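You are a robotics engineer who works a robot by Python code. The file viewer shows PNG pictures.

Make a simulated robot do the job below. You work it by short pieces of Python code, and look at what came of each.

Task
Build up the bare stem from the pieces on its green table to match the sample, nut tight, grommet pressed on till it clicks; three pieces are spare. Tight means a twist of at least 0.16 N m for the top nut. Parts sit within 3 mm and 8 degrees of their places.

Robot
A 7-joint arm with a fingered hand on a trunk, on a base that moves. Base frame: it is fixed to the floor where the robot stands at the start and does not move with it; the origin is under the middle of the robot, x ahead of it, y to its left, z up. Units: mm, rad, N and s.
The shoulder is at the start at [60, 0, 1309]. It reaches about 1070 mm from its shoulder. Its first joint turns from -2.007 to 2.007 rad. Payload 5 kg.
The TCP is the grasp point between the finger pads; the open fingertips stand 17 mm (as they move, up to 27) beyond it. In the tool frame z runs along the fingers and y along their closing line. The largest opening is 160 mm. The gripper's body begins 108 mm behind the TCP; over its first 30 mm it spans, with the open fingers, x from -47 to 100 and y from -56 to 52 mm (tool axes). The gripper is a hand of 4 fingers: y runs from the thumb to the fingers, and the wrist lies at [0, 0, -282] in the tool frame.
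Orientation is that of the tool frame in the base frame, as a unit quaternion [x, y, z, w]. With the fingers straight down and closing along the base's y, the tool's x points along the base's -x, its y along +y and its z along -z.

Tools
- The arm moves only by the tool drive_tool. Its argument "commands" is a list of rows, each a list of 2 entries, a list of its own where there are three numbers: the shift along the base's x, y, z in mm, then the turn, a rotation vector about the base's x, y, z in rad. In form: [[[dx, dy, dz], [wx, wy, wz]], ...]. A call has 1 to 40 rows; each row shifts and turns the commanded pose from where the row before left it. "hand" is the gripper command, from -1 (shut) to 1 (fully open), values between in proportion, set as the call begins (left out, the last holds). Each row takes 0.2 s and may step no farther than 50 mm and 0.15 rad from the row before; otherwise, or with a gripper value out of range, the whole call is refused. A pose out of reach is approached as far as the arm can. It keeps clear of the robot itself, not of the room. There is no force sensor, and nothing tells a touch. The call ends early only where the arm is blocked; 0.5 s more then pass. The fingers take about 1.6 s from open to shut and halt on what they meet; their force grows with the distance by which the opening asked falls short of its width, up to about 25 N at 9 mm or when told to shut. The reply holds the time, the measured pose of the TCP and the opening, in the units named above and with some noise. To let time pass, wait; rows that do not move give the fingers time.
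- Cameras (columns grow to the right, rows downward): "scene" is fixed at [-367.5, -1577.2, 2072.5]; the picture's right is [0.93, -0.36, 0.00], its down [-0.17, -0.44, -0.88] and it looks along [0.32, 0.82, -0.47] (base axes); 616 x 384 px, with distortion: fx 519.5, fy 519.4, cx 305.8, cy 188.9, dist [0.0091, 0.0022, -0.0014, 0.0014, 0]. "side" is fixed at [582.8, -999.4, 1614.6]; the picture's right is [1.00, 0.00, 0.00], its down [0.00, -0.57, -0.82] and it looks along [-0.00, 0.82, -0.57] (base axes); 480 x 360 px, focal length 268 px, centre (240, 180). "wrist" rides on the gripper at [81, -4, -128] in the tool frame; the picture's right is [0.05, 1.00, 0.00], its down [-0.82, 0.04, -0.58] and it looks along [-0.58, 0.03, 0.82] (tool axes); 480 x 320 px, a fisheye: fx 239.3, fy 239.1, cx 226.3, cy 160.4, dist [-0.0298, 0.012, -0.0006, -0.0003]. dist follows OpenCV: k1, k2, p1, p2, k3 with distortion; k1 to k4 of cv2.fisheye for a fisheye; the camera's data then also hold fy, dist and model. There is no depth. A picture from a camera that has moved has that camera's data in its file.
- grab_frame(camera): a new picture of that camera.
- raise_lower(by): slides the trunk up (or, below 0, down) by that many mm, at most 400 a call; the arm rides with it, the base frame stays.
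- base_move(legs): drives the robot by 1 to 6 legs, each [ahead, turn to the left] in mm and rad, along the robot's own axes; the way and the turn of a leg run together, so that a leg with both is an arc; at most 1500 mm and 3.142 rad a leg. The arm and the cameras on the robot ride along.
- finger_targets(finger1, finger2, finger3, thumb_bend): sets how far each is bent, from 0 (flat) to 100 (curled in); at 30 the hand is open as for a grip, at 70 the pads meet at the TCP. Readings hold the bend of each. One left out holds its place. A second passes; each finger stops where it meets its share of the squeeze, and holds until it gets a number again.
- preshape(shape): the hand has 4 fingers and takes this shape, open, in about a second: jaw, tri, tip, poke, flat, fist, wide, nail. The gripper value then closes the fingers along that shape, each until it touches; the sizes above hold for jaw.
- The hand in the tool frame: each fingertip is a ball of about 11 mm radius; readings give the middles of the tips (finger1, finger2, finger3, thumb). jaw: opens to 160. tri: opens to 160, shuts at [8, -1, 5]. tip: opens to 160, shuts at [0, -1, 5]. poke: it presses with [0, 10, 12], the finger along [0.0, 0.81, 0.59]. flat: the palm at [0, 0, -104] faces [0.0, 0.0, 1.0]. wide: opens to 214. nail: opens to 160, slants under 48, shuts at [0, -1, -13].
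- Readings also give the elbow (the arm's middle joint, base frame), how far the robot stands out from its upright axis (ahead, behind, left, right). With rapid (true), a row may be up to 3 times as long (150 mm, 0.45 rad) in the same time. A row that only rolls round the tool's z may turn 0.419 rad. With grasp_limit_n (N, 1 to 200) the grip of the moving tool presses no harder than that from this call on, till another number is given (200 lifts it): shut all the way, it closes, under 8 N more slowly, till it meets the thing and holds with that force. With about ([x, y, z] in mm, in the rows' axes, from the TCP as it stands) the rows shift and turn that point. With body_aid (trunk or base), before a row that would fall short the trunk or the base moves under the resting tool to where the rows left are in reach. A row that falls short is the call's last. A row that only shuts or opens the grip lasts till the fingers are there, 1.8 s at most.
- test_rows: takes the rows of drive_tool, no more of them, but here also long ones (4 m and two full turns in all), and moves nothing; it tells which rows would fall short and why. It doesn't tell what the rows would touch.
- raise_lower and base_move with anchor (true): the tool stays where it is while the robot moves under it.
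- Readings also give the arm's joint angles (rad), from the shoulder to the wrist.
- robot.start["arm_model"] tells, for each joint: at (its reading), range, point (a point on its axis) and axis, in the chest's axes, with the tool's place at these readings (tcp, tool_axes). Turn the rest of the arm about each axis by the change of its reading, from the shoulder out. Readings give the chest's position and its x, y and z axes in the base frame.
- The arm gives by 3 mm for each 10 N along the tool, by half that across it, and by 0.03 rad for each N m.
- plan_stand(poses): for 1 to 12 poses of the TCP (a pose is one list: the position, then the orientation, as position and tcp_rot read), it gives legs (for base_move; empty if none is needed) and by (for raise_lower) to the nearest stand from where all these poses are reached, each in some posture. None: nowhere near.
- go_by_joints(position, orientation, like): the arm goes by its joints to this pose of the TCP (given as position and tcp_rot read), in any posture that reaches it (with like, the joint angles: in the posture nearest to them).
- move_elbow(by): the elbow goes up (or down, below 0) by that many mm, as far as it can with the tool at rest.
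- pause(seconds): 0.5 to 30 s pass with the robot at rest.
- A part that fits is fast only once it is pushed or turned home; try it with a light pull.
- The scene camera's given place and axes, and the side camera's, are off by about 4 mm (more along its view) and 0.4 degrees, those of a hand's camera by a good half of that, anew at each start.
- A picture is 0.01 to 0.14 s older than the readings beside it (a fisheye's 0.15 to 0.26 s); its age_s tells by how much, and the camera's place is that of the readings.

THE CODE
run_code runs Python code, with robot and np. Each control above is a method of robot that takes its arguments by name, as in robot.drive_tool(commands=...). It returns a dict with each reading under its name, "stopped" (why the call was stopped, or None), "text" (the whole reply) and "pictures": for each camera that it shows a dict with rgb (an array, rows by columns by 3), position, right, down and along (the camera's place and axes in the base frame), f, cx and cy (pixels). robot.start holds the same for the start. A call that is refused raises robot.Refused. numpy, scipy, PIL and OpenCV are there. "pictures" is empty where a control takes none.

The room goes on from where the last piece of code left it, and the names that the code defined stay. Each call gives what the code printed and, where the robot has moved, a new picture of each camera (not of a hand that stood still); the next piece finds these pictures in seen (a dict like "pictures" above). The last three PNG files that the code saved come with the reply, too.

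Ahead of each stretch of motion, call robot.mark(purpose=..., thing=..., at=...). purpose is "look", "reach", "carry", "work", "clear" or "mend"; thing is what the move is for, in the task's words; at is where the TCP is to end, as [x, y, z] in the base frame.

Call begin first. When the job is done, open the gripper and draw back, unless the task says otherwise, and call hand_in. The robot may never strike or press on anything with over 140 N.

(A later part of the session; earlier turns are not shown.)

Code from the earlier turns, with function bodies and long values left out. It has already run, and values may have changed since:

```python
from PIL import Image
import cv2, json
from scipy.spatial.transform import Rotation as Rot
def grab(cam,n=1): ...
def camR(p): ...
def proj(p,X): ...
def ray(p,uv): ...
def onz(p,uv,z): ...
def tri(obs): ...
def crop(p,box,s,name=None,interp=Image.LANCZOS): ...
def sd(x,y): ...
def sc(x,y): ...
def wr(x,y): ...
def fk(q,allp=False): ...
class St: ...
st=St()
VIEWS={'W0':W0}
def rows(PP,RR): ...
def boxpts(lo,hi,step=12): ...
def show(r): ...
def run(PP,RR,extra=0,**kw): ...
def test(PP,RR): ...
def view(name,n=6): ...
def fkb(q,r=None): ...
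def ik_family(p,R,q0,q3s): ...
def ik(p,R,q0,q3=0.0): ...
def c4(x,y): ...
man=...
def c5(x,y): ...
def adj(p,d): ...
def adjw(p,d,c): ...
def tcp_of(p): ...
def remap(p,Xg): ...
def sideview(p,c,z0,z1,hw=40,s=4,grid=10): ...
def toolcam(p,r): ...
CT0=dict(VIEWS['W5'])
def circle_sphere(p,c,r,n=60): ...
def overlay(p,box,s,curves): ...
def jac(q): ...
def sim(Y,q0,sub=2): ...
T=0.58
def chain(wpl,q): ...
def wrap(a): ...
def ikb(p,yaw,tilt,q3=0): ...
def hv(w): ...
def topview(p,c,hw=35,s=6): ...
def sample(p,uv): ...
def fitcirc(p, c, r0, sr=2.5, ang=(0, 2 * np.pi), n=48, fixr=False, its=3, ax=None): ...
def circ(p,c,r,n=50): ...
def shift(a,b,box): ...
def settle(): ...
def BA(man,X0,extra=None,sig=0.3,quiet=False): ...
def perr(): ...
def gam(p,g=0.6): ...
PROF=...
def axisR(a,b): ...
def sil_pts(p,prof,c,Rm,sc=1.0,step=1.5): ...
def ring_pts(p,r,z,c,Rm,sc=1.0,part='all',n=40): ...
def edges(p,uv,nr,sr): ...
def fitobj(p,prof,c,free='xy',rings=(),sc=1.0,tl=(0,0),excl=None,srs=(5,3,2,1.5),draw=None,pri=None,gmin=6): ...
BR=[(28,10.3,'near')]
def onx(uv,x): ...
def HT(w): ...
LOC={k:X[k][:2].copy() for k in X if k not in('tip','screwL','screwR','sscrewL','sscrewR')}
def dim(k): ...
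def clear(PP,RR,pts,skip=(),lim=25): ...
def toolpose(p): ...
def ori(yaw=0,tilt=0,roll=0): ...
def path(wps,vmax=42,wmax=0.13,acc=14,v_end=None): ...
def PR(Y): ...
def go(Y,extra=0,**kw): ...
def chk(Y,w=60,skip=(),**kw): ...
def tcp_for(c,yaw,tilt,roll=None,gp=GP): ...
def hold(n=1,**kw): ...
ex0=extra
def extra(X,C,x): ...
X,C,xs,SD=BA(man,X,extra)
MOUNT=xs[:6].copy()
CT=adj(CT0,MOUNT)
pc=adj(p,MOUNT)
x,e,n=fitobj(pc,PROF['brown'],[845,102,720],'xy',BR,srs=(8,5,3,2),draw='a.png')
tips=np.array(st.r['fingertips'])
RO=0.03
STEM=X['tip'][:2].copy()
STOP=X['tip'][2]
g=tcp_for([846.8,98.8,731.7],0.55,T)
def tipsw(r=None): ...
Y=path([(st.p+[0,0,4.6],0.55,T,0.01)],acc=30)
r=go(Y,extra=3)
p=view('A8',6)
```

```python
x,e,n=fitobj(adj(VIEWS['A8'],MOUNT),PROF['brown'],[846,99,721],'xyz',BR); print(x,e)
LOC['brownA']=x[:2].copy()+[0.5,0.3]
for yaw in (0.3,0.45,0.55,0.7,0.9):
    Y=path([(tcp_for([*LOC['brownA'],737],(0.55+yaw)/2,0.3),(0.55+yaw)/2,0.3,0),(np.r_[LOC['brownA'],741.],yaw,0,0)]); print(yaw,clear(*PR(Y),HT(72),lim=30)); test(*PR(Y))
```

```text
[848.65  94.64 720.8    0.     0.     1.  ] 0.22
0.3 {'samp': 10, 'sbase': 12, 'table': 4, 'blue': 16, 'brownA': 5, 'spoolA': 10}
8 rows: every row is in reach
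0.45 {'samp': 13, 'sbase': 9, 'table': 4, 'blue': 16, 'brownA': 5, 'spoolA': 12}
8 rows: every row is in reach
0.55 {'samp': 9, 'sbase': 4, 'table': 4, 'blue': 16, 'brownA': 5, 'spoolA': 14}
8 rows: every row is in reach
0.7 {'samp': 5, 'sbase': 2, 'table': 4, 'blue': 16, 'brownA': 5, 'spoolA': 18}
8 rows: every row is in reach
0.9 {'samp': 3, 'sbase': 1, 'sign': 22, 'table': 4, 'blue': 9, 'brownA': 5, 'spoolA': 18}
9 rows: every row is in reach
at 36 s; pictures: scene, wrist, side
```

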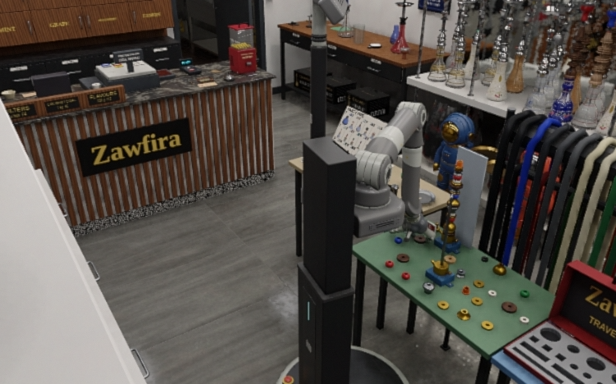

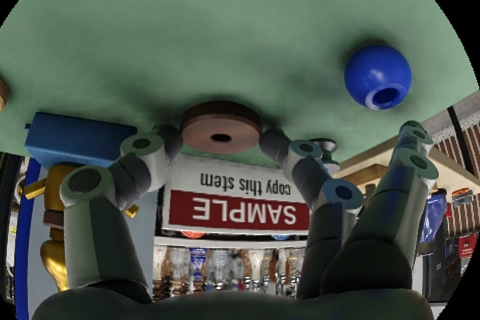

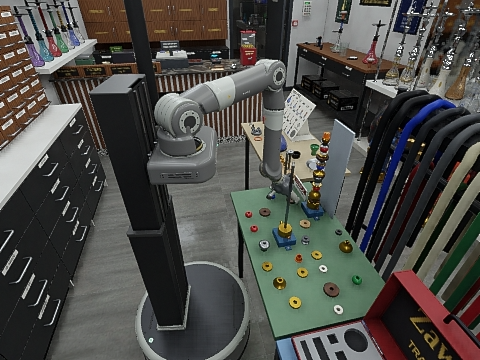

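```python
pD=C['D0']
def ony(p,uv,y):
    d=ray(p,uv)[0]; o=np.array(p['position']); return o+d*(y-o[1])/d[1]
for nm,uv in [('box out top',(297,205)),('box out bot',(296,221)),('body right',(287,212)),('body left',(236,212)),('cam left',(207,216)),('cam bottom',(214,226)),('wrist r',(283,185)),('wrist l',(246,180)),('j6 r',(297,135)),('j6 l',(236,157))]:
    print(nm,ony(pD,uv,-626)-[623,-626,1135.6])
D1=grab('side',6); S1=grab('scene',6)
a=crop(gam(D1),(240,130,340,230),7); b=crop(gam(S1),(380,170,480,270),7); im=Image.new('RGB',(1400,700)); im.paste(a,(0,0)); im.paste(b,(700,0)); im.save('a.png')
```

```text
box out top [ 63.96   0.   161.4 ]
box out bot [ 66.92   0.   121.31]
body right [ 47.3    0.   144.23]
body left [-48.39   0.   143.83]
cam left [-103.59    0.    133.51]
cam bottom [-91.72   0.   107.28]
wrist r [ 34.05   0.   206.68]
wrist l [-30.59   0.   217.08]
j6 r [ 46.86   0.   301.77]
j6 l [-47.45   0.   262.54]
at 36 s; pictures: a.png
```

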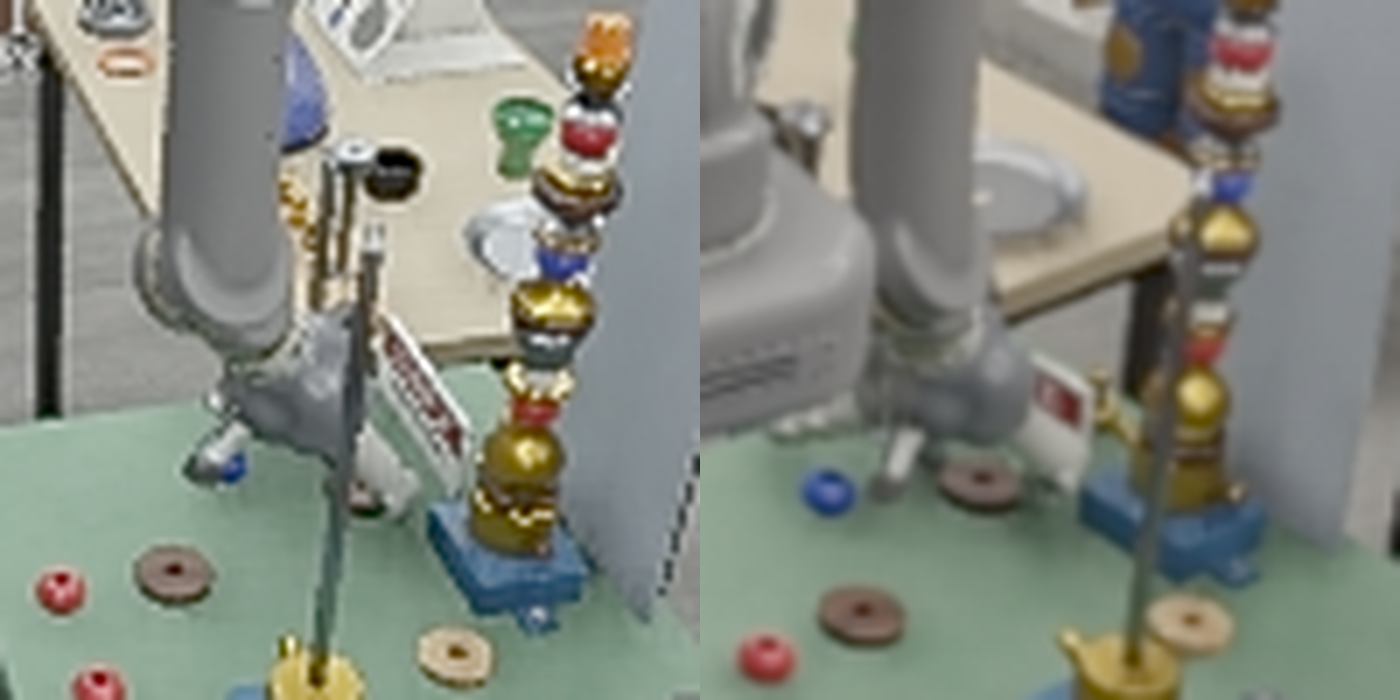

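```python
def cylpts(r,z0,z1,step=14):
    t=np.linspace(0,2*np.pi,28,endpoint=False); L=[]
    for z in np.linspace(z0,z1,max(2,int((z1-z0)/step)+1)): L.append(np.c_[r*np.cos(t),r*np.sin(t),z+0*t])
    for rr in np.arange(0,r,12): L.append(np.c_[rr*np.cos(t),rr*np.sin(t),z1+0*t])
    return np.vstack(L)
HB=np.vstack([cylpts(1,-170,-104)*[50,57,1],cylpts(50,-170,-104),boxpts([40,-22,-150],[102,14,-108]),cylpts(45,-230,-170),cylpts(68,-340,-230)])
RO=0.
Y=path([(tcp_for([*LOC['brownA'],738.5],0.52,0.45),0.52,0.45,0),(np.r_[LOC['brownA']+[-0.3,0.8],742.],0.42,0,0)],acc=20); print(clear(*PR(Y),HT(72),lim=30))
robot.mark(purpose="mend",thing="first wooden disc",at=Y[-1,:3].round().tolist())
r=hold(1,hand=hv(72))
r=go(Y,extra=2); print(r['fingertips'],r['bend']); print(tipsw())
p=view('A9',6); pc=adj(p,MOUNT); print(fitobj(pc,PROF['brown'],[*LOC['brownA'],720.5],'xy',BR,srs=(8,5,3,2),draw='a.png'),fitobj(pc,PROF['brown'],[*LOC['brownA'],720.5],'xyz',BR,srs=(8,5,3,2)))
```

```text
{'samp': 15, 'sbase': 10, 'table': 5, 'blue': 16, 'brownA': 5, 'spoolA': 12}
t 37.9 pos [844.5, 97.9, 741.0] err [ 0.4 -0.1  0.5] roterr [-2. -1.  4.] w 73.0 stop None q [-0.665, 1.307, -0.082, 1.908, 0.194, -0.752, -1.215] trunk [-918.0, 72.0]
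t 39.8 pos [848.7, 95.3, 742.8] err [-0.2 -0.4  0.8] roterr [-3.  3.  5.] w 72.7 stop None q [-0.536, 1.281, 0.023, 1.513, -0.166, 0.405, -1.452] trunk [-918.0, 72.0]
[[29.0, 124.5, -14.9], [-0.5, 46.6, 6.0], [-30.4, 124.7, -14.9], [-0.6, -48.8, 4.0]] [1.0, 52.0, 1.0, 52.0]
[[771.   196.81 757.69]
 [829.92 137.94 736.75]
 [825.03 221.48 757.43]
 [869.35  51.08 738.85]]
(array([848.24,  95.32, 720.5 ,   0.  ,   0.  ,   1.  ]), 0.22, 167) (array([848.62,  95.55, 719.39,   0.  ,   0.  ,   1.  ]), 0.19, 166)
at 40 s; pictures: scene, wrist, side, a.png
```

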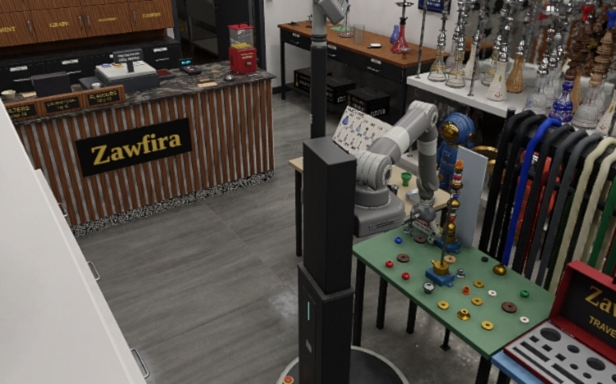

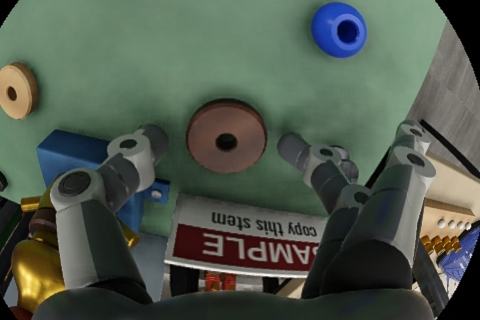

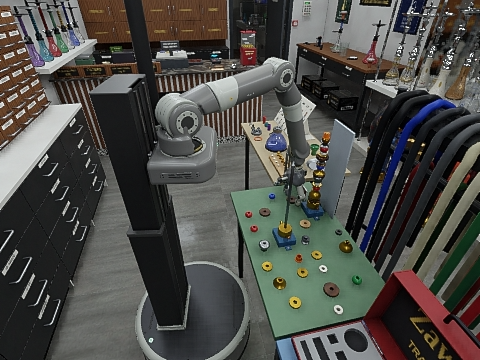

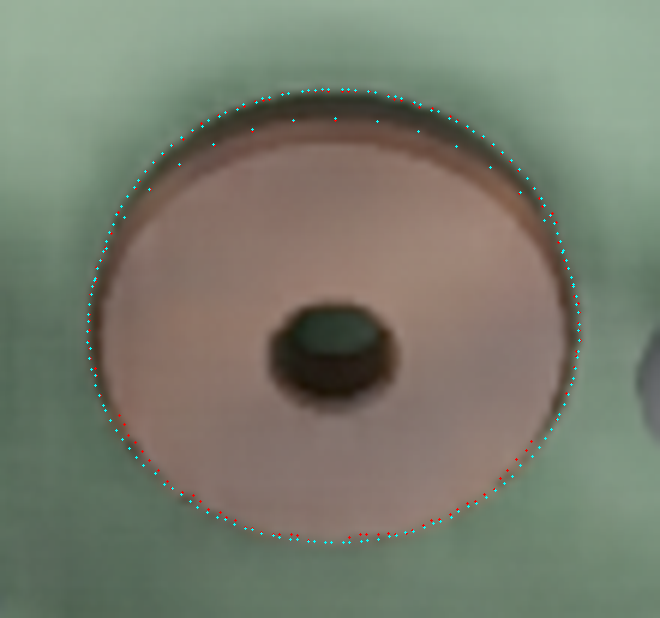

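```python
robot.mark(purpose="reach",thing="first wooden disc",at=[848,96,738])
Y=path([(np.r_[st.p[:2]+[-1.0,0.8],737.7],0.42,0,0)],acc=20,v_end=8)
r=go(Y,extra=0); print(tipsw())
r=hold(1,hand=-1,grasp_limit_n=7); print(r['fingertips'],r['bend']); print(tipsw())
p=view('A10',4); crop(gam(p),(110,80,350,220),4,'a.png')
```

```text
t 40.4 pos [847.3, 96.3, 738.2] err [-0.6 -0.2  0.5] roterr [-3.  3.  5.] w 72.3 stop None q [-0.536, 1.29, 0.024, 1.508, -0.164, 0.401, -1.45] trunk [-918.0, 72.0]
[[769.6  197.81 753.09]
 [827.59 139.07 732.05]
 [823.63 222.48 752.83]
 [867.95  52.08 734.25]]
t 41.7 pos [847.3, 96.2, 738.4] err [-0.6 -0.3  0.7] roterr [-1.  6.  5.] w 51.3 stop None q [-0.534, 1.29, 0.024, 1.51, -0.164, 0.4, -1.45] trunk [-918.0, 72.0]
[[29.0, 123.5, -13.9], [-0.3, 36.8, 6.2], [-30.4, 124.7, -14.9], [0.6, -37.8, 4.0]] [2.0, 56.0, 1.0, 58.0]
[[770.04 196.78 752.63]
 [832.36 129.84 732.24]
 [823.67 222.36 753.28]
 [862.31  61.51 734.36]]
at 42 s; pictures: scene, wrist, side, a.png
```

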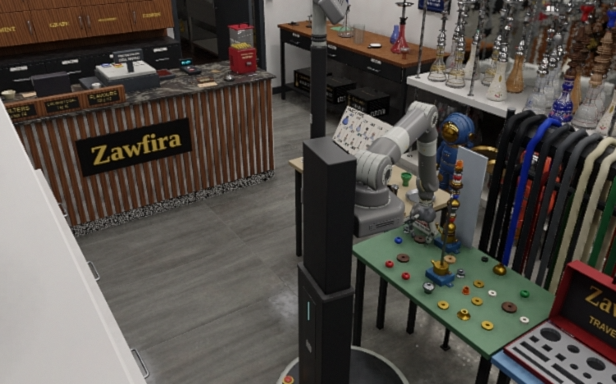

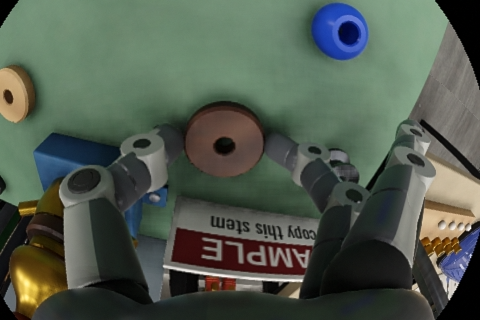

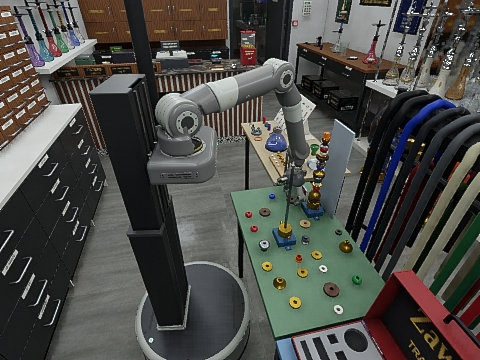

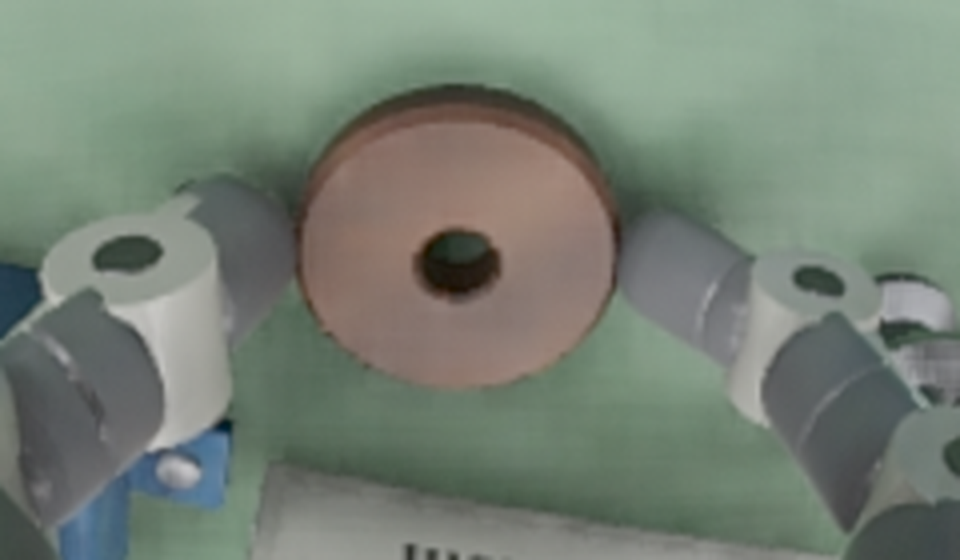

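```python
robot.mark(purpose="carry",thing="first wooden disc",at=[773,-172,805])
Y=path([(st.p+[-1,0,16],0.42,0),(st.p+[-22,-2,70],0.36,0)],acc=10); print(clear(*PR(Y),HT(52),skip=('brownA','table')))
r=go(Y,extra=1); print(r['fingertips'],r['bend'])
p=view('A11',6)
def toolview(p):
    q=dict(adj(CT0,MOUNT)); q['rgb']=p['rgb']; q['rgbf']=p['rgbf']
    # frame with z up: x forward, y left (tool frame turned half about y)
    F=np.diag([-1.,1,-1])
    for k in('position','right','down','along'): q[k]=F@np.array(q[k])
    return q
def fingmask(tv,r=None,grow=2.0):
    r=r or st.r; F=np.diag([-1.,1,-1]); t=np.array(r['fingertips'])@F; cs=[]
    for tip,sg in((t[1],1),(t[3],-1)):
        for s in np.linspace(0,1.5,7): cs.append(tip+s*np.array([0,sg*14,24]))
    o=np.array(tv['position']); D=np.array(cs)-o; L=np.linalg.norm(D,axis=1); D/=L[:,None]; a=np.arcsin((11+grow)/L)
    return lambda uv:(np.arccos(np.clip(ray(tv,uv)@D.T,-1,1))<a).any(1)
tv=toolview(p); print(fitobj(tv,PROF['brown'],[0,0,-18],'xyz',BR,excl=fingmask(tv)),fitobj(tv,PROF['brown'],[0,0,-18],'xyzab',BR+[(7.3,12,'all')],excl=fingmask(tv),draw='a.png'))
tv=toolview(VIEWS['A10']); print(fitobj(tv,PROF['brown'],[0,0,-18],'xyz',BR,excl=fingmask(tv)),fitobj(tv,PROF['brown'],[0,0,-18],'xyzab',BR+[(7.3,12,'all')],excl=fingmask(tv)))
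```

```text
{'samp': 16, 'sbase': 13, 'spoolA': 11}
t 43.3 pos [825.7, 94.7, 808.7] err [-0.2  0.2  1. ] roterr [ 2.  0. -2.] w 50.5 stop None q [-0.56, 1.103, 0.017, 1.695, -0.143, 0.4, -1.381] trunk [-918.0, 72.0]
[[29.3, 94.4, 4.3], [0.2, 35.7, 5.7], [-30.1, 96.4, 4.4], [-0.3, -37.0, 4.7]] [27.0, 57.0, 26.0, 58.0]
(array([  1.17,  -0.95, -17.37,   0.  ,   0.  ,   1.  ]), 0.17, 135) (array([  1.01,  -1.01, -17.03,  -0.  ,   0.01,   1.  ]), 0.2, 175)
(array([  1.46,  -0.98, -18.84,   0.  ,   0.  ,   1.  ]), 0.17, 134) (array([  1.24,  -0.86, -18.39,   0.02,   0.01,   1.  ]), 0.21, 172)
at 43 s; pictures: scene, wrist, side, a.png
```

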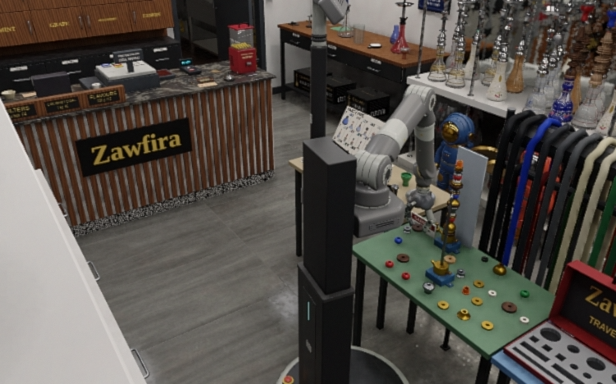

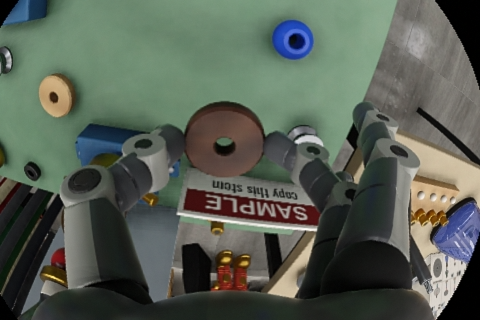

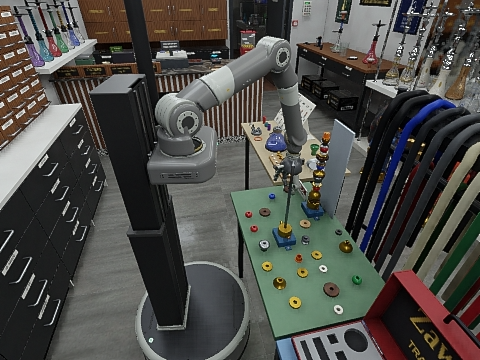

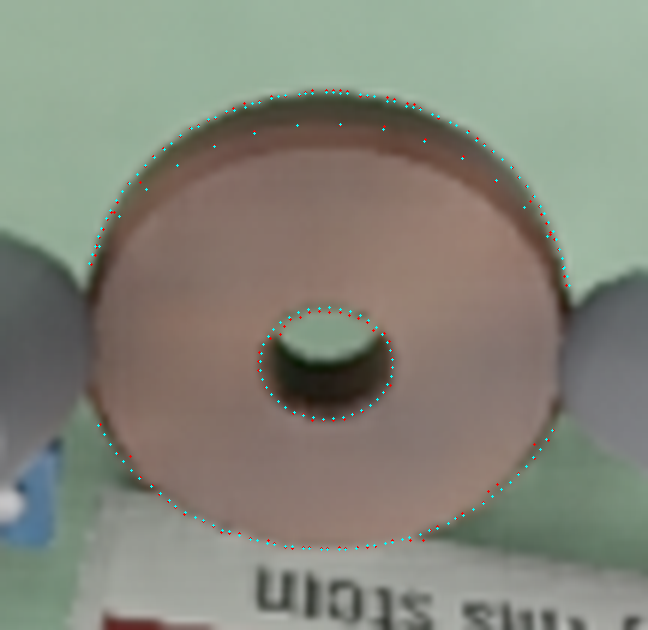

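```python
YS=-1.0
def fw(yaw): return np.array([np.cos(yaw),np.sin(yaw),0])
def lf(yaw): return np.array([-np.sin(yaw),np.cos(yaw),0])
TIP=np.r_[STEM,STOP]
e=TIP-58*fw(YS)+[0,0,42]
Y=path([((778,45,990),-0.2,0),((745,-65,1135),-0.8,0),(e,YS,0)])
if chk(Y,52):
    r=go(Y,extra=2); print(r['fingertips'],r['bend']); p=view('A12',8); pc=adj(p,MOUNT)
    Image.fromarray(overlay(gam(p),(130,60,330,260),5,[(circ(pc,TIP,3),(255,0,0))])).save('a.png')
```

```text
clear {}
14 rows: every row is in reach
t 46.7 pos [740.8, -122.1, 1158.7] err [-0.8  1.1 -0.4] roterr [ 2.  4. -3.] w 50.5 stop None q [-0.656, 0.052, -0.456, 2.316, -0.208, 0.913, -0.588] trunk [-918.0, 72.0]
[[29.3, 94.4, 4.3], [0.2, 35.7, 5.7], [-30.1, 96.4, 4.4], [-0.3, -37.0, 4.7]] [27.0, 57.0, 26.0, 58.0]
at 47 s; pictures: scene, wrist, side, a.png
```

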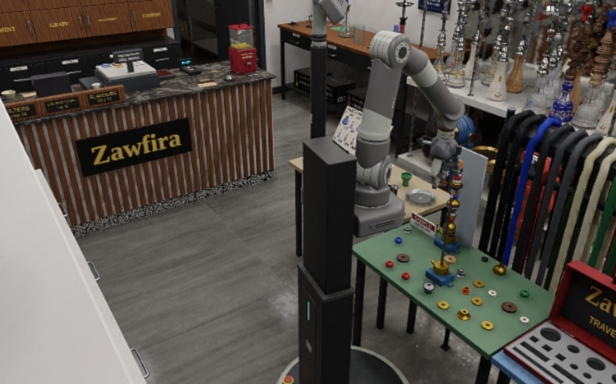

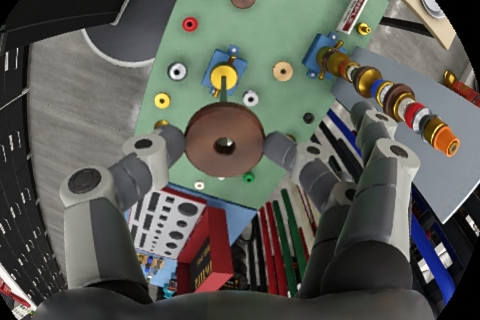

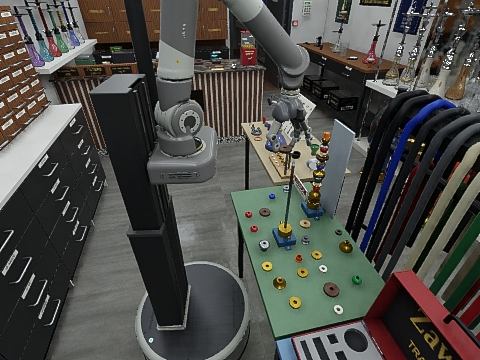

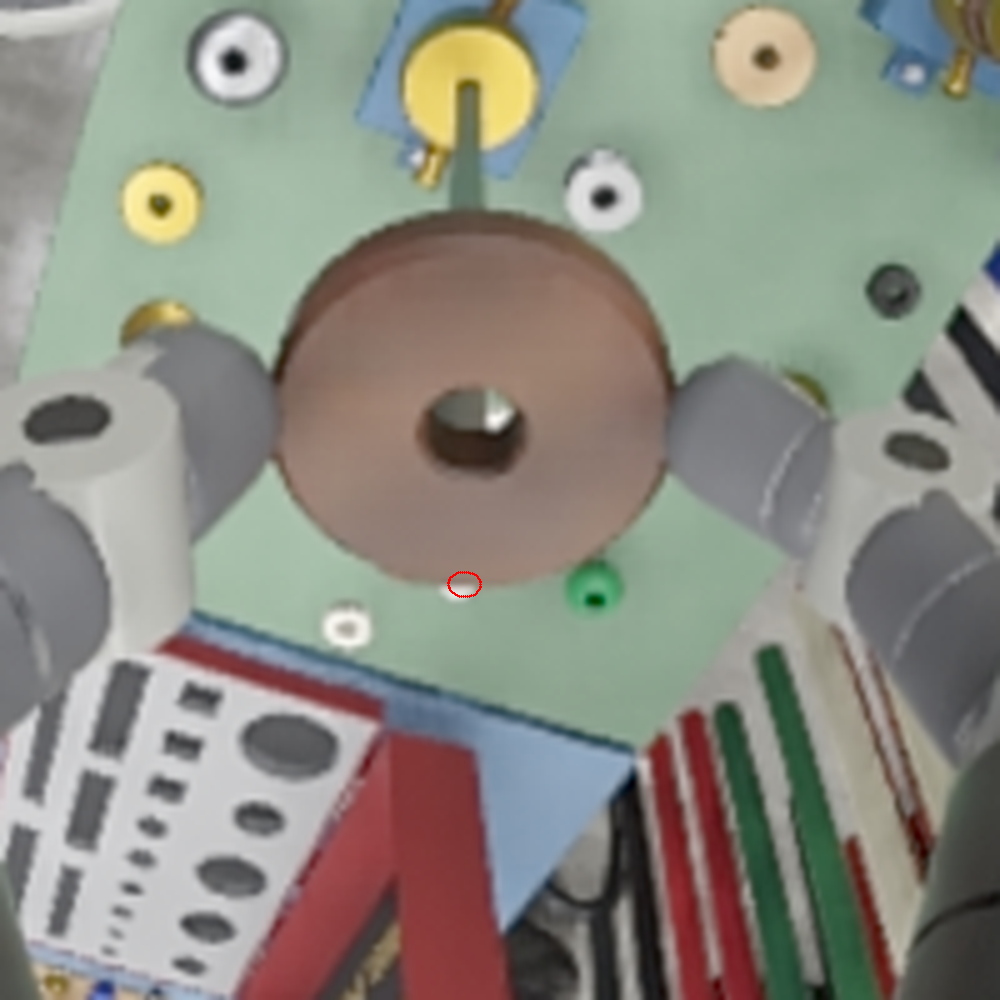

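```python
def autopts(v,keys,sr=2.5):
    pc=adj(VIEWS[v],MOUNT); out={}; tiles=[]
    for k in keys:
        uv=proj(pc,X[k])[0]
        if k.startswith(('screw','sscrew')): c,r_,e=fitcirc(pc,X[k],4.2,sr=sr)
        else: c,r_,e=fitcirc(pc,X[k],6.3,sr=sr+1)
        out[k]=proj(pc,c)[0]; b=np.round(uv).astype(int)
        t=overlay(gam(VIEWS[v],0.8),(b[0]-10,b[1]-10,b[0]+11,b[1]+11),10,[(circ(pc,c,r_,30),(255,0,0)),(uv,(0,255,255))]); cv2.putText(t,k,(2,14),0,0.5,(255,255,255),1); tiles.append(t); print(k,(out[k]-uv).round(2),round(r_,1),round(e,2),end=' | ')
    while len(tiles)%6: tiles.append(tiles[0]*0)
    Image.fromarray(np.vstack([np.hstack(tiles[i:i+6]) for i in range(0,len(tiles),6)])).save('b.png'); print()
    return out
def rodline(pc,zs,c=None,rr=5):
    c=STEM if c is None else c; out=[]
    d=np.r_[c-np.array(pc['position'])[:2],0]; d/=np.linalg.norm(d); l=np.array([-d[1],d[0],0])
    for z in zs:
        P0=np.r_[c,z]; uv=proj(pc,[P0-l*rr,P0+l*rr]); n=uv[1]-uv[0]; L=np.linalg.norm(n); n/=L
        off,g=edges(pc,uv,np.array([n,n]),min(3,max(1.5,L*0.45))); w=(L+off[1]-off[0])/L*2*rr
        out.append((z,uv.mean(0)+n*off.mean(),n,w,g.min(),off.mean()/L*2*rr))
    return out
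a=autopts('A12',['cbell','goldC','spoolB','tan','whiteB','redB','screwL','sscrewR','sscrewL','green'])
for v,zs in (('W2',np.arange(850,1090,30)),('W3',np.arange(850,1090,30)),('A12',np.arange(830,925,15))):
    pc=C[v] if v in C else adj(VIEWS[v],MOUNT); L=rodline(pc,zs); print(v,[(int(l[0]),round(l[5],1),round(l[3],1),int(l[4])) for l in L])
crop(gam(VIEWS['A12'],0.8),(210,165,236,190),30,'a.png')
```

```text
cbell [-2.04 -0.26] 6.7 0.13 | goldC [-2.19  0.07] 5.9 0.13 | spoolB [-1.88 -0.14] 6.4 0.1 | tan [-1.58 -0.17] 6.3 0.14 | whiteB [ 0.76 -0.5 ] 6.3 0.24 | redB [-1.43 -0.7 ] 6.5 0.18 | screwL [-1.73 -0.28] 4.2 0.09 | sscrewR [-0.92 -0.34] 4.4 0.1 | sscrewL [-1.26 -0.31] 4.1 0.08 | green [-1.43  0.39] 5.8 0.11 | 
W2 [(850, np.float64(0.0), np.float64(10.7), 153), (880, np.float64(0.1), np.float64(10.6), 97), (910, np.float64(0.5), np.float64(11.6), 42), (940, np.float64(0.3), np.float64(11.3), 60), (970, np.float64(0.4), np.float64(11.5), 58), (1000, np.float64(0.4), np.float64(11.1), 64), (1030, np.float64(0.3), np.float64(12.3), 56), (1060, np.float64(0.5), np.float64(11.6), 61)]
W3 [(850, np.float64(0.2), np.float64(11.4), 146), (880, np.float64(0.2), np.float64(11.6), 132), (910, np.float64(-0.1), np.float64(11.5), 62), (940, np.float64(-0.5), np.float64(12.8), 70), (970, np.float64(0.2), np.float64(11.7), 84), (1000, np.float64(0.3), np.float64(11.7), 90), (1030, np.float64(0.1), np.float64(11.5), 97), (1060, np.float64(0.4), np.float64(11.6), 121)]
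A12 [(830, np.float64(-3.8), np.float64(10.0), 128), (845, np.float64(-3.7), np.float64(10.0), 132), (860, np.float64(-3.6), np.float64(9.9), 115), (875, np.float64(-3.6), np.float64(11.2), 27), (890, np.float64(-2.9), np.float64(9.8), 26), (905, np.float64(-2.8), np.float64(12.1), 47), (920, np.float64(-2.9), np.float64(11.9), 53)]
at 47 s; pictures: b.png, a.png
```

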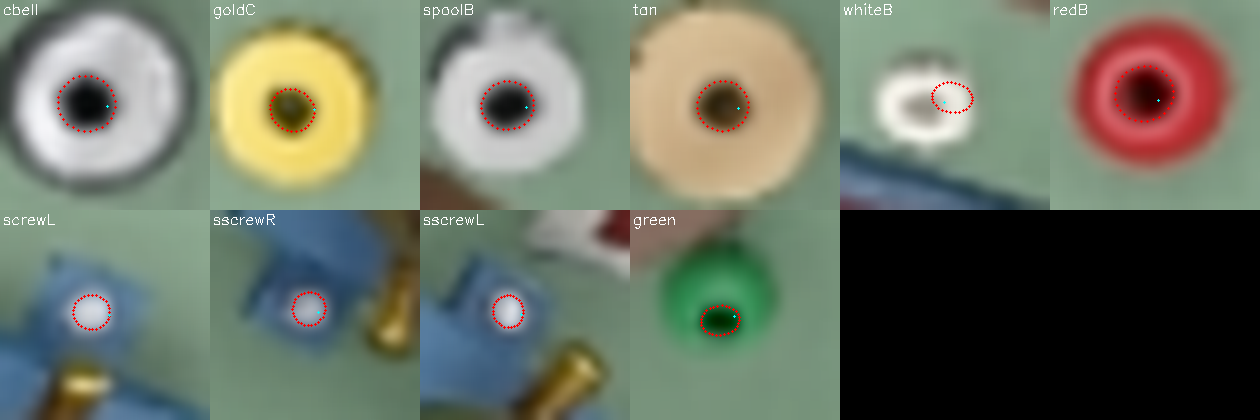

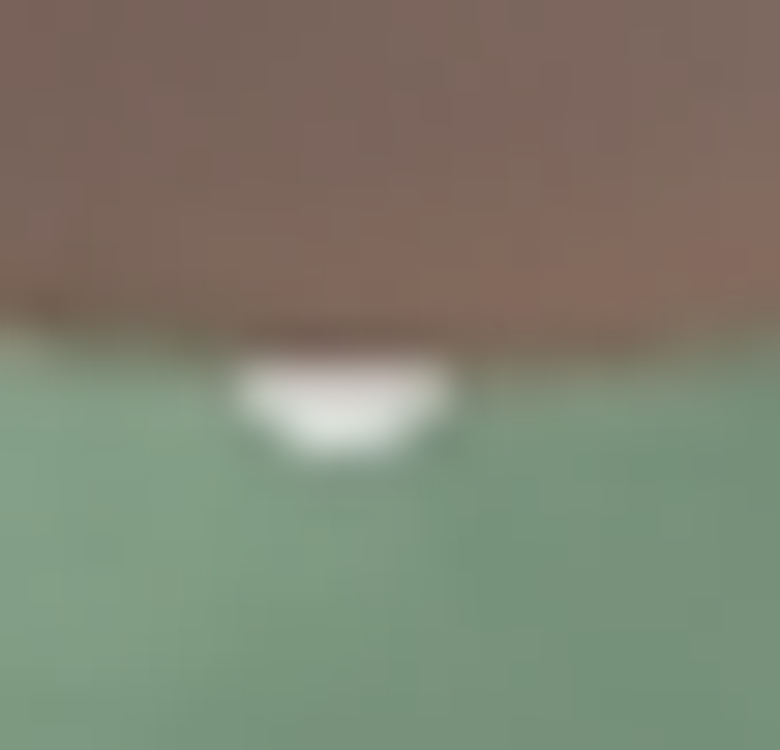

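```python
del a['whiteB']; a['tip']=np.array([210+345/30-.5,165+372/30-.5]); man['A12']=a
# close upright view of the table before the pick
b=autopts('A9',['blue','tan','sscrewL']); man['A9']=b
x9=fitobj(adj(VIEWS['A9'],MOUNT),PROF['brown'],[848.4,95.4,720.3],'xyz',BR+[(7.3,12,'all')])[0]; man['A9']['brownA3']=proj(adj(VIEWS['A9'],MOUNT),x9[:3]+[0,0,12])[0]
RODS={v:rodline(C[v] if v in C else adj(VIEWS[v],MOUNT),zs) for v,zs in (('W2',[860,940,1000,1060]),('W3',[860,970,1030,1070]))}
RODS['A12']=rodline(adj(VIEWS['A12'],MOUNT),[830,855,915],c=STEM-3.3*lf(-1.0)[:2]*1.0)
def extra(X,C,x):
    r=ex0(X,C,x)+[(X['brownA2'][2]-X['brownA'][2])/0.15]
    r+=list(((X['screwL']+X['screwR'])[:2]/2-X['tip'][:2])/0.3)
    for v,L in RODS.items():
        for l in L: r.append(((proj(C[v],np.r_[X['tip'][:2],l[0]])[0]-l[1])@l[2])/0.3)
    return r
X,C,xs,SD=BA(man,X,extra); 
for k in ['brownA2','tip','blue','goldC','screwL','whiteA','spoolA']: print(k,X[k].round(1),SD[k].round(1))
wv=[v for v in man if v not in('D0','S0')]
for i,v in enumerate(wv): print(v,xs[18+6*i:24+6*i]*np.r_[1,1,1,1e3,1e3,1e3])
```

```text
blue [-2.19 -1.06] 7.1 0.61 | tan [ 0.05 -0.76] 6.5 0.26 | sscrewL [-1.38 -0.27] 4.3 0.15 | 
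mount [ 1.15 -2.03 -2.49] [ 6.22 -2.1   2.13] sd [0.57 0.59 0.52] [1.05 0.95 1.25]
W2 0.17; W3 0.16; W0 0.21; W1 0.27; W5 0.25; D0 0.1; S0 0.16; A1 0.21; A3 0.11; A4 0.14; A12 0.24; A9 0.2; 
brownA2 [842.6 106.8 732.5] [0.8 0.7 0.5]
tip [ 771.6 -171.1 1119.3] [0.5 0.7 1. ]
blue [745.1 119.8 744.8] [0.4 0.6 0.5]
goldC [ 686.  -322.2  729.5] [0.7 0.8 0.8]
screwL [ 759.6 -115.4  727.7] [0.5 0.7 0.7]
whiteA [ 903.8 -335.8  731.7] [0.9 0.8 1. ]
spoolA [830.9 186.4 742. ] [0.7 0.8 0.7]
W2 [ 0.96 -0.38  0.36 -2.97 -1.51 -0.03]
W3 [ -0.24  -1.12   0.3   -1.35  -0.03 -28.62]
W0 [ 0.01  0.    0.05  0.23 -0.42 -0.38]
W1 [ -6.21  -2.99  -0.15  -1.6    0.29 -18.65]
W5 [-0.49 -0.05  5.44  0.47  4.1   0.77]
A1 [-0.18 -0.06 -0.22 -0.16 -0.3  -0.08]
A3 [ 0.14 -0.27  0.21  0.1  -0.07 -0.2 ]
A4 [ 0.22 -0.06 -0.15 -0.01 -0.25  0.23]
A12 [ 0.08  0.05 -0.18  1.15 -2.46  0.46]
A9 [-0.14  0.9   0.15 -0.11  0.37  0.04]
at 47 s; pictures: b.png
```

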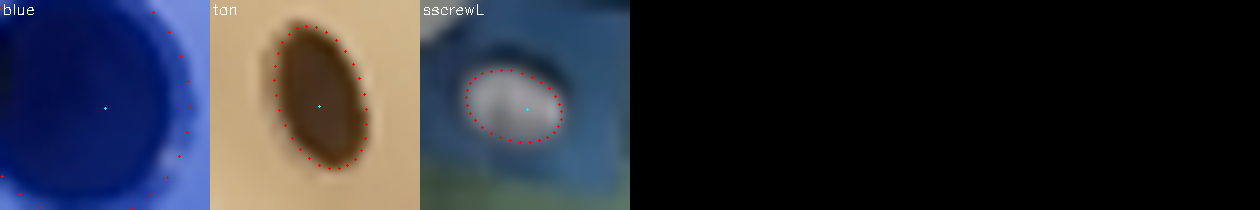

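```python
MOUNT=xs[:6].copy(); CT=adj(CT0,MOUNT); TIP=X['tip'].copy(); STEM=TIP[:2].copy(); STOP=TIP[2]
for k in LOC:
    if k in X and k!='brownA': LOC[k]=X[k][:2].copy()
LOC.pop('brownA',None)
pc=adj(VIEWS['A12'],MOUNT); tl=onz(pc,man['A12']['tip'],STOP)[0]; print('tip in this posture',tl)
tv=toolview(VIEWS['A12']); xh,e,n=fitobj(tv,PROF['brown'],[0,0,-18],'xyzab',BR+[(7.3,12,'all')],excl=fingmask(tv),draw='b.png'); print(xh,e)
tv=toolview(VIEWS['A11']); xh2,e,n=fitobj(tv,PROF['brown'],[0,0,-18],'xyzab',BR+[(7.3,12,'all')],excl=fingmask(tv)); print(xh2,e)
FL=np.diag([-1.,1,-1])
def cmd_for(ph,target,yaw,tilt=0,roll=0,comp=True):
    # command pose that puts hand-frame point ph on target, allowing for the present tracking error
    tp,tR=toolpose(st.view); dR=tR*st.R.inv() if comp else Rot.identity(); dp=tp-st.p if comp else 0
    return np.array(target,float)-(dR*ori(yaw,tilt,roll)).apply(FL@np.array(ph,float))-dp
st.view=VIEWS['A12']
g=cmd_for(xh[:3],[tl[0],tl[1],STOP-8],YS); print(g)
Y=path([(np.r_[g[:2]-6*fw(YS)[:2],1154],YS,0),(np.r_[g[:2],1143],YS,0),(g,YS,0)],vmax=25,acc=10,v_end=4); print(Y[:,:3])
```

```text
tip in this posture [ 772.01 -171.12 1119.27]
[  1.01   0.13 -17.1   -0.    -0.     1.  ] 0.19
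[  0.55   0.04 -16.52  -0.     0.01   1.  ] 0.2
[ 771.65 -170.67 1127.01]
[[ 741.65 -123.25 1159.11]
 [ 744.14 -127.22 1159.09]
 [ 751.12 -138.3  1158.76]
 [ 760.88 -153.77 1157.21]
 [ 768.87 -166.35 1153.52]
 [ 771.65 -170.67 1142.95]
 [ 771.65 -170.67 1134.27]
 [ 771.65 -170.67 1128.96]
 [ 771.65 -170.67 1127.01]]
at 47 s; pictures: b.png
```

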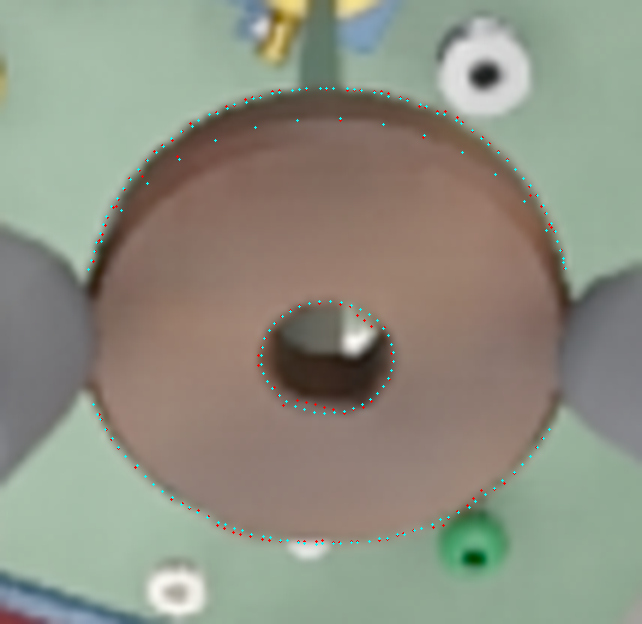

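```python
r=go(Y,extra=2); p=view('A13',8); st.view=p; pc=adj(p,MOUNT); tv=toolview(p)
xh,e,n=fitobj(tv,PROF['brown'],xh[:3],'xyzab',BR,excl=fingmask(tv)); print(xh,e)
def handpt(p,ph):
    tp,tR=toolpose(p); return tp+tR.apply(FL@np.array(ph,float))
print('disc bottom',handpt(p,xh[:3]))
print([(int(l[0]),round(l[5],1),round(l[3],1),int(l[4])) for l in rodline(pc,np.arange(830,1060,25))])
Image.fromarray(overlay(gam(p),(175,80,275,190),9,[(circ(pc,np.r_[tl[:2],STOP],3),(255,0,0)),(circ(tv,xh[:3]+[0,0,12],7),(0,255,255))])).save('a.png')
```

```text
t 48.8 pos [772.1, -170.5, 1127.1] err [0.5 0.2 0.1] roterr [ 0.  4. -2.] w 50.5 stop None q [-0.588, 0.185, -0.55, 2.286, -0.066, 0.822, -0.808] trunk [-918.0, 72.0]
[  1.21   0.14 -17.35  -0.    -0.01   1.  ] 0.18
disc bottom [ 773.17 -170.15 1109.84]
[(830, np.float64(2.5), np.float64(10.7), 122), (855, np.float64(2.5), np.float64(10.7), 104), (880, np.float64(2.0), np.float64(11.3), 95), (905, np.float64(1.4), np.float64(14.4), 46), (930, np.float64(0.6), np.float64(15.5), 47), (955, np.float64(2.3), np.float64(11.9), 52), (980, np.float64(2.1), np.float64(12.0), 53), (1005, np.float64(2.3), np.float64(11.2), 59), (1030, np.float64(2.2), np.float64(11.2), 48), (1055, np.float64(1.2), np.float64(11.6), 4)]
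at 49 s; pictures: scene, wrist, side, a.png
```

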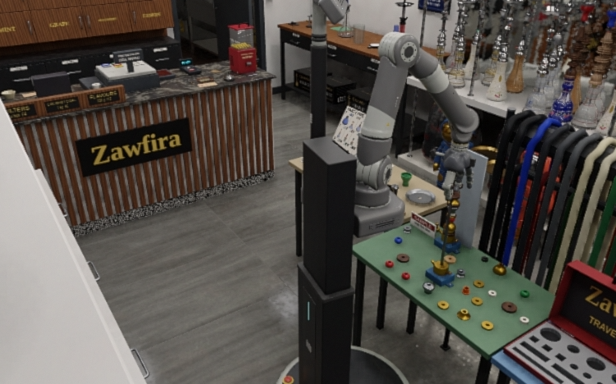

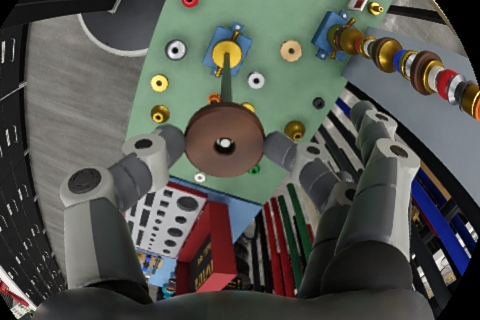

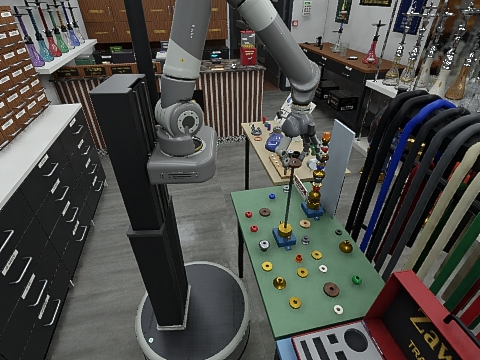

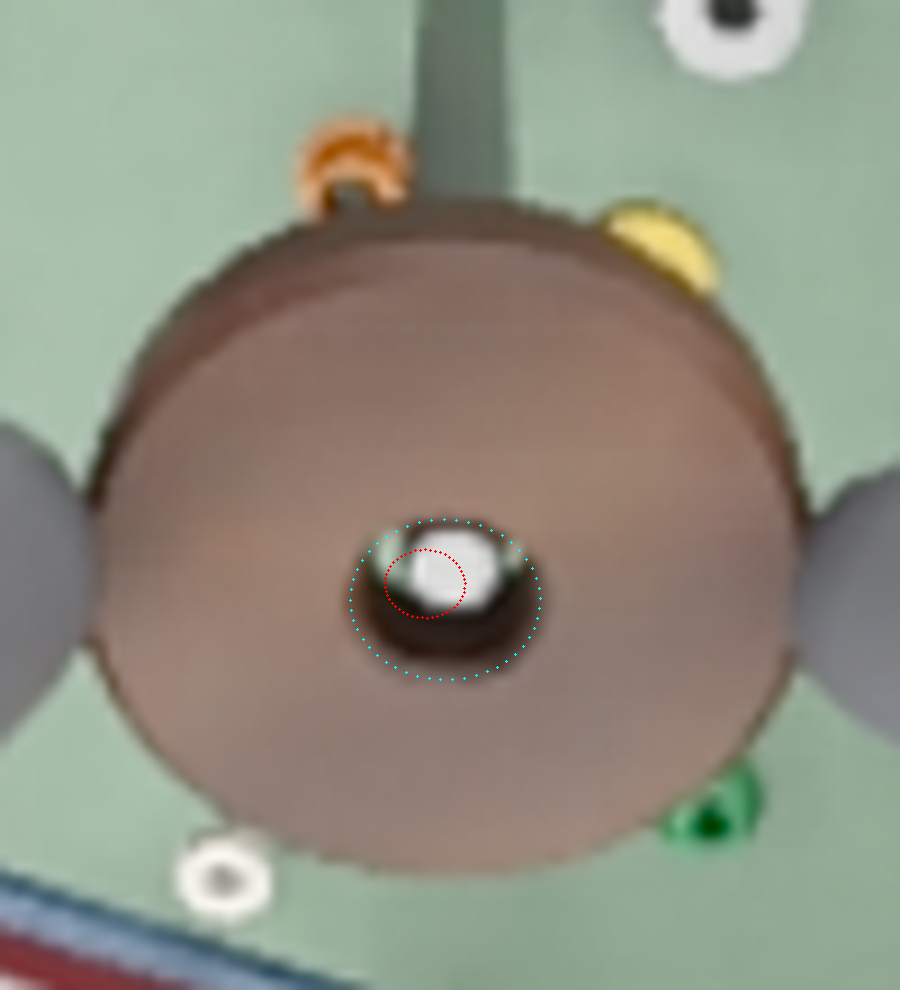

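```python
def tipmeas(p,uv0,rad=7):
    # centre of the stud's bright top face
    g=p['rgbf'].min(2); b=np.round(uv0).astype(int); w=g[b[1]-rad:b[1]+rad+1,b[0]-rad:b[0]+rad+1]; W=cv2.resize(w,None,fx=8,fy=8,interpolation=cv2.INTER_CUBIC)
    m=(W>0.72*W.max()).astype(np.uint8); n,lab,stt,cen=cv2.connectedComponentsWithStats(m); i=1+np.argmax(stt[1:,4])
    return b-rad+(cen[i]+.5)/8-.5,np.sqrt(stt[i,4]/np.pi)/8
uv,rr=tipmeas(p,np.array([175+455/9,80+570/9])); print(uv,rr)
tp,tR=toolpose(p)
for dz in(-1.5,0,1.5): print(dz,onz(tv,uv,STOP+dz-tp[2])[0]-xh[:3])
print('hole',fitcirc(tv,xh[:3]+[0,0,11.5],6.5,sr=1.5))
a13=autopts('A13',['cbell','goldC','spoolB','tan','screwL','sscrewR','sscrewL'])
```

```text
[224.82 142.71] 3.9788117881689207
-1.5 [-0.38  0.51  7.93]
0 [-1.3   0.47  9.43]
1.5 [-2.22  0.43 10.93]
hole (array([ 2.14,  0.64, -5.85]), np.float64(6.683350060198104), 0.8917280132766466)
cbell [ 1.3  -1.02] 6.8 0.13 | goldC [ 0.85 -0.99] 6.9 0.14 | spoolB [ 1.58 -0.95] 6.5 0.12 | tan [ 1.56 -0.63] 6.7 0.17 | screwL [ 1.11 -1.01] 4.5 0.1 | sscrewR [ 1.62 -0.55] 4.3 0.05 | sscrewL [0.11 0.07] 0.7 0.21 |
at 49 s; pictures: b.png
```

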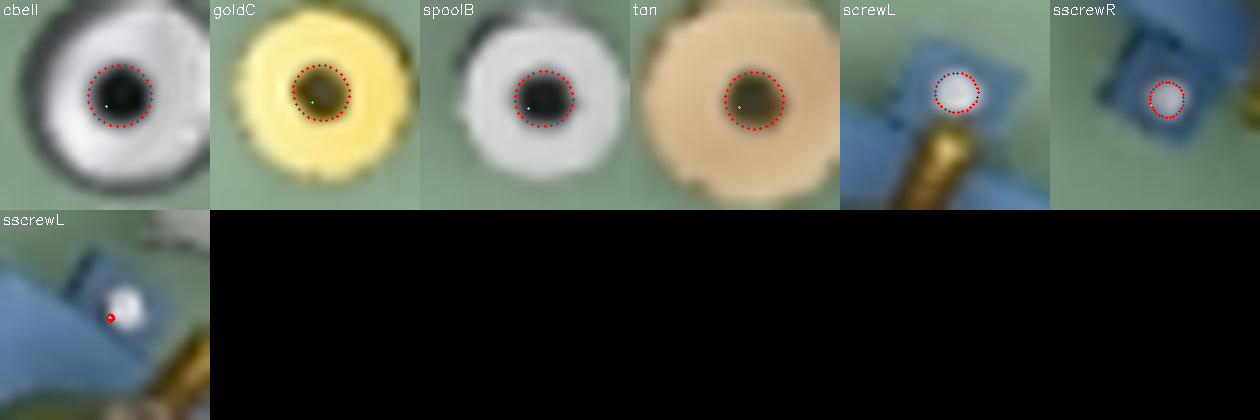

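```python
d=-0.9*fw(YS)+0.5*lf(YS)
Y=path([(st.p+d+[0,0,-2],YS,0),(st.p+d+[0,0,-12],YS,0)],vmax=6,acc=6,v_end=6); print(len(Y))
r=go(Y,extra=2); p=view('A14',8); st.view=p; pc=adj(p,MOUNT); tv=toolview(p); print(r['fingertips'])
xh,e,n=fitobj(tv,PROF['brown'],xh[:3],'xyzab',BR,excl=fingmask(tv)); print(xh,e)
print([(int(l[0]),round(l[5],1),round(l[3],1),int(l[4])) for l in rodline(pc,np.arange(830,1040,25))])
Image.fromarray(overlay(gam(p),(175,80,275,190),9,[(circ(tv,xh[:3]+[0,0,12],7),(0,255,255))])).save('a.png')
```

```text
5
t 50.1 pos [770.8, -169.5, 1115.2] err [-0.8  0.1  0.2] roterr [-1.  3. -1.] w 50.4 stop None q [-0.578, 0.213, -0.538, 2.295, -0.031, 0.785, -0.819] trunk [-918.0, 72.0]
[[29.3, 94.4, 4.3], [0.2, 35.7, 5.7], [-30.1, 96.4, 4.4], [-0.3, -37.0, 4.7]]
[  0.95  -0.04 -17.44  -0.     0.01   1.  ] 0.18
[(830, np.float64(-0.9), np.float64(12.5), 108), (855, np.float64(-0.9), np.float64(12.2), 130), (880, np.float64(-0.8), np.float64(11.5), 137), (905, np.float64(-2.1), np.float64(14.0), 55), (930, np.float64(-1.8), np.float64(13.6), 42), (955, np.float64(-0.8), np.float64(11.6), 47), (980, np.float64(-0.8), np.float64(12.4), 53), (1005, np.float64(-0.5), np.float64(11.9), 87), (1030, np.float64(-0.3), np.float64(13.3), 9)]
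at 50 s; pictures: scene, wrist, side, a.png
```

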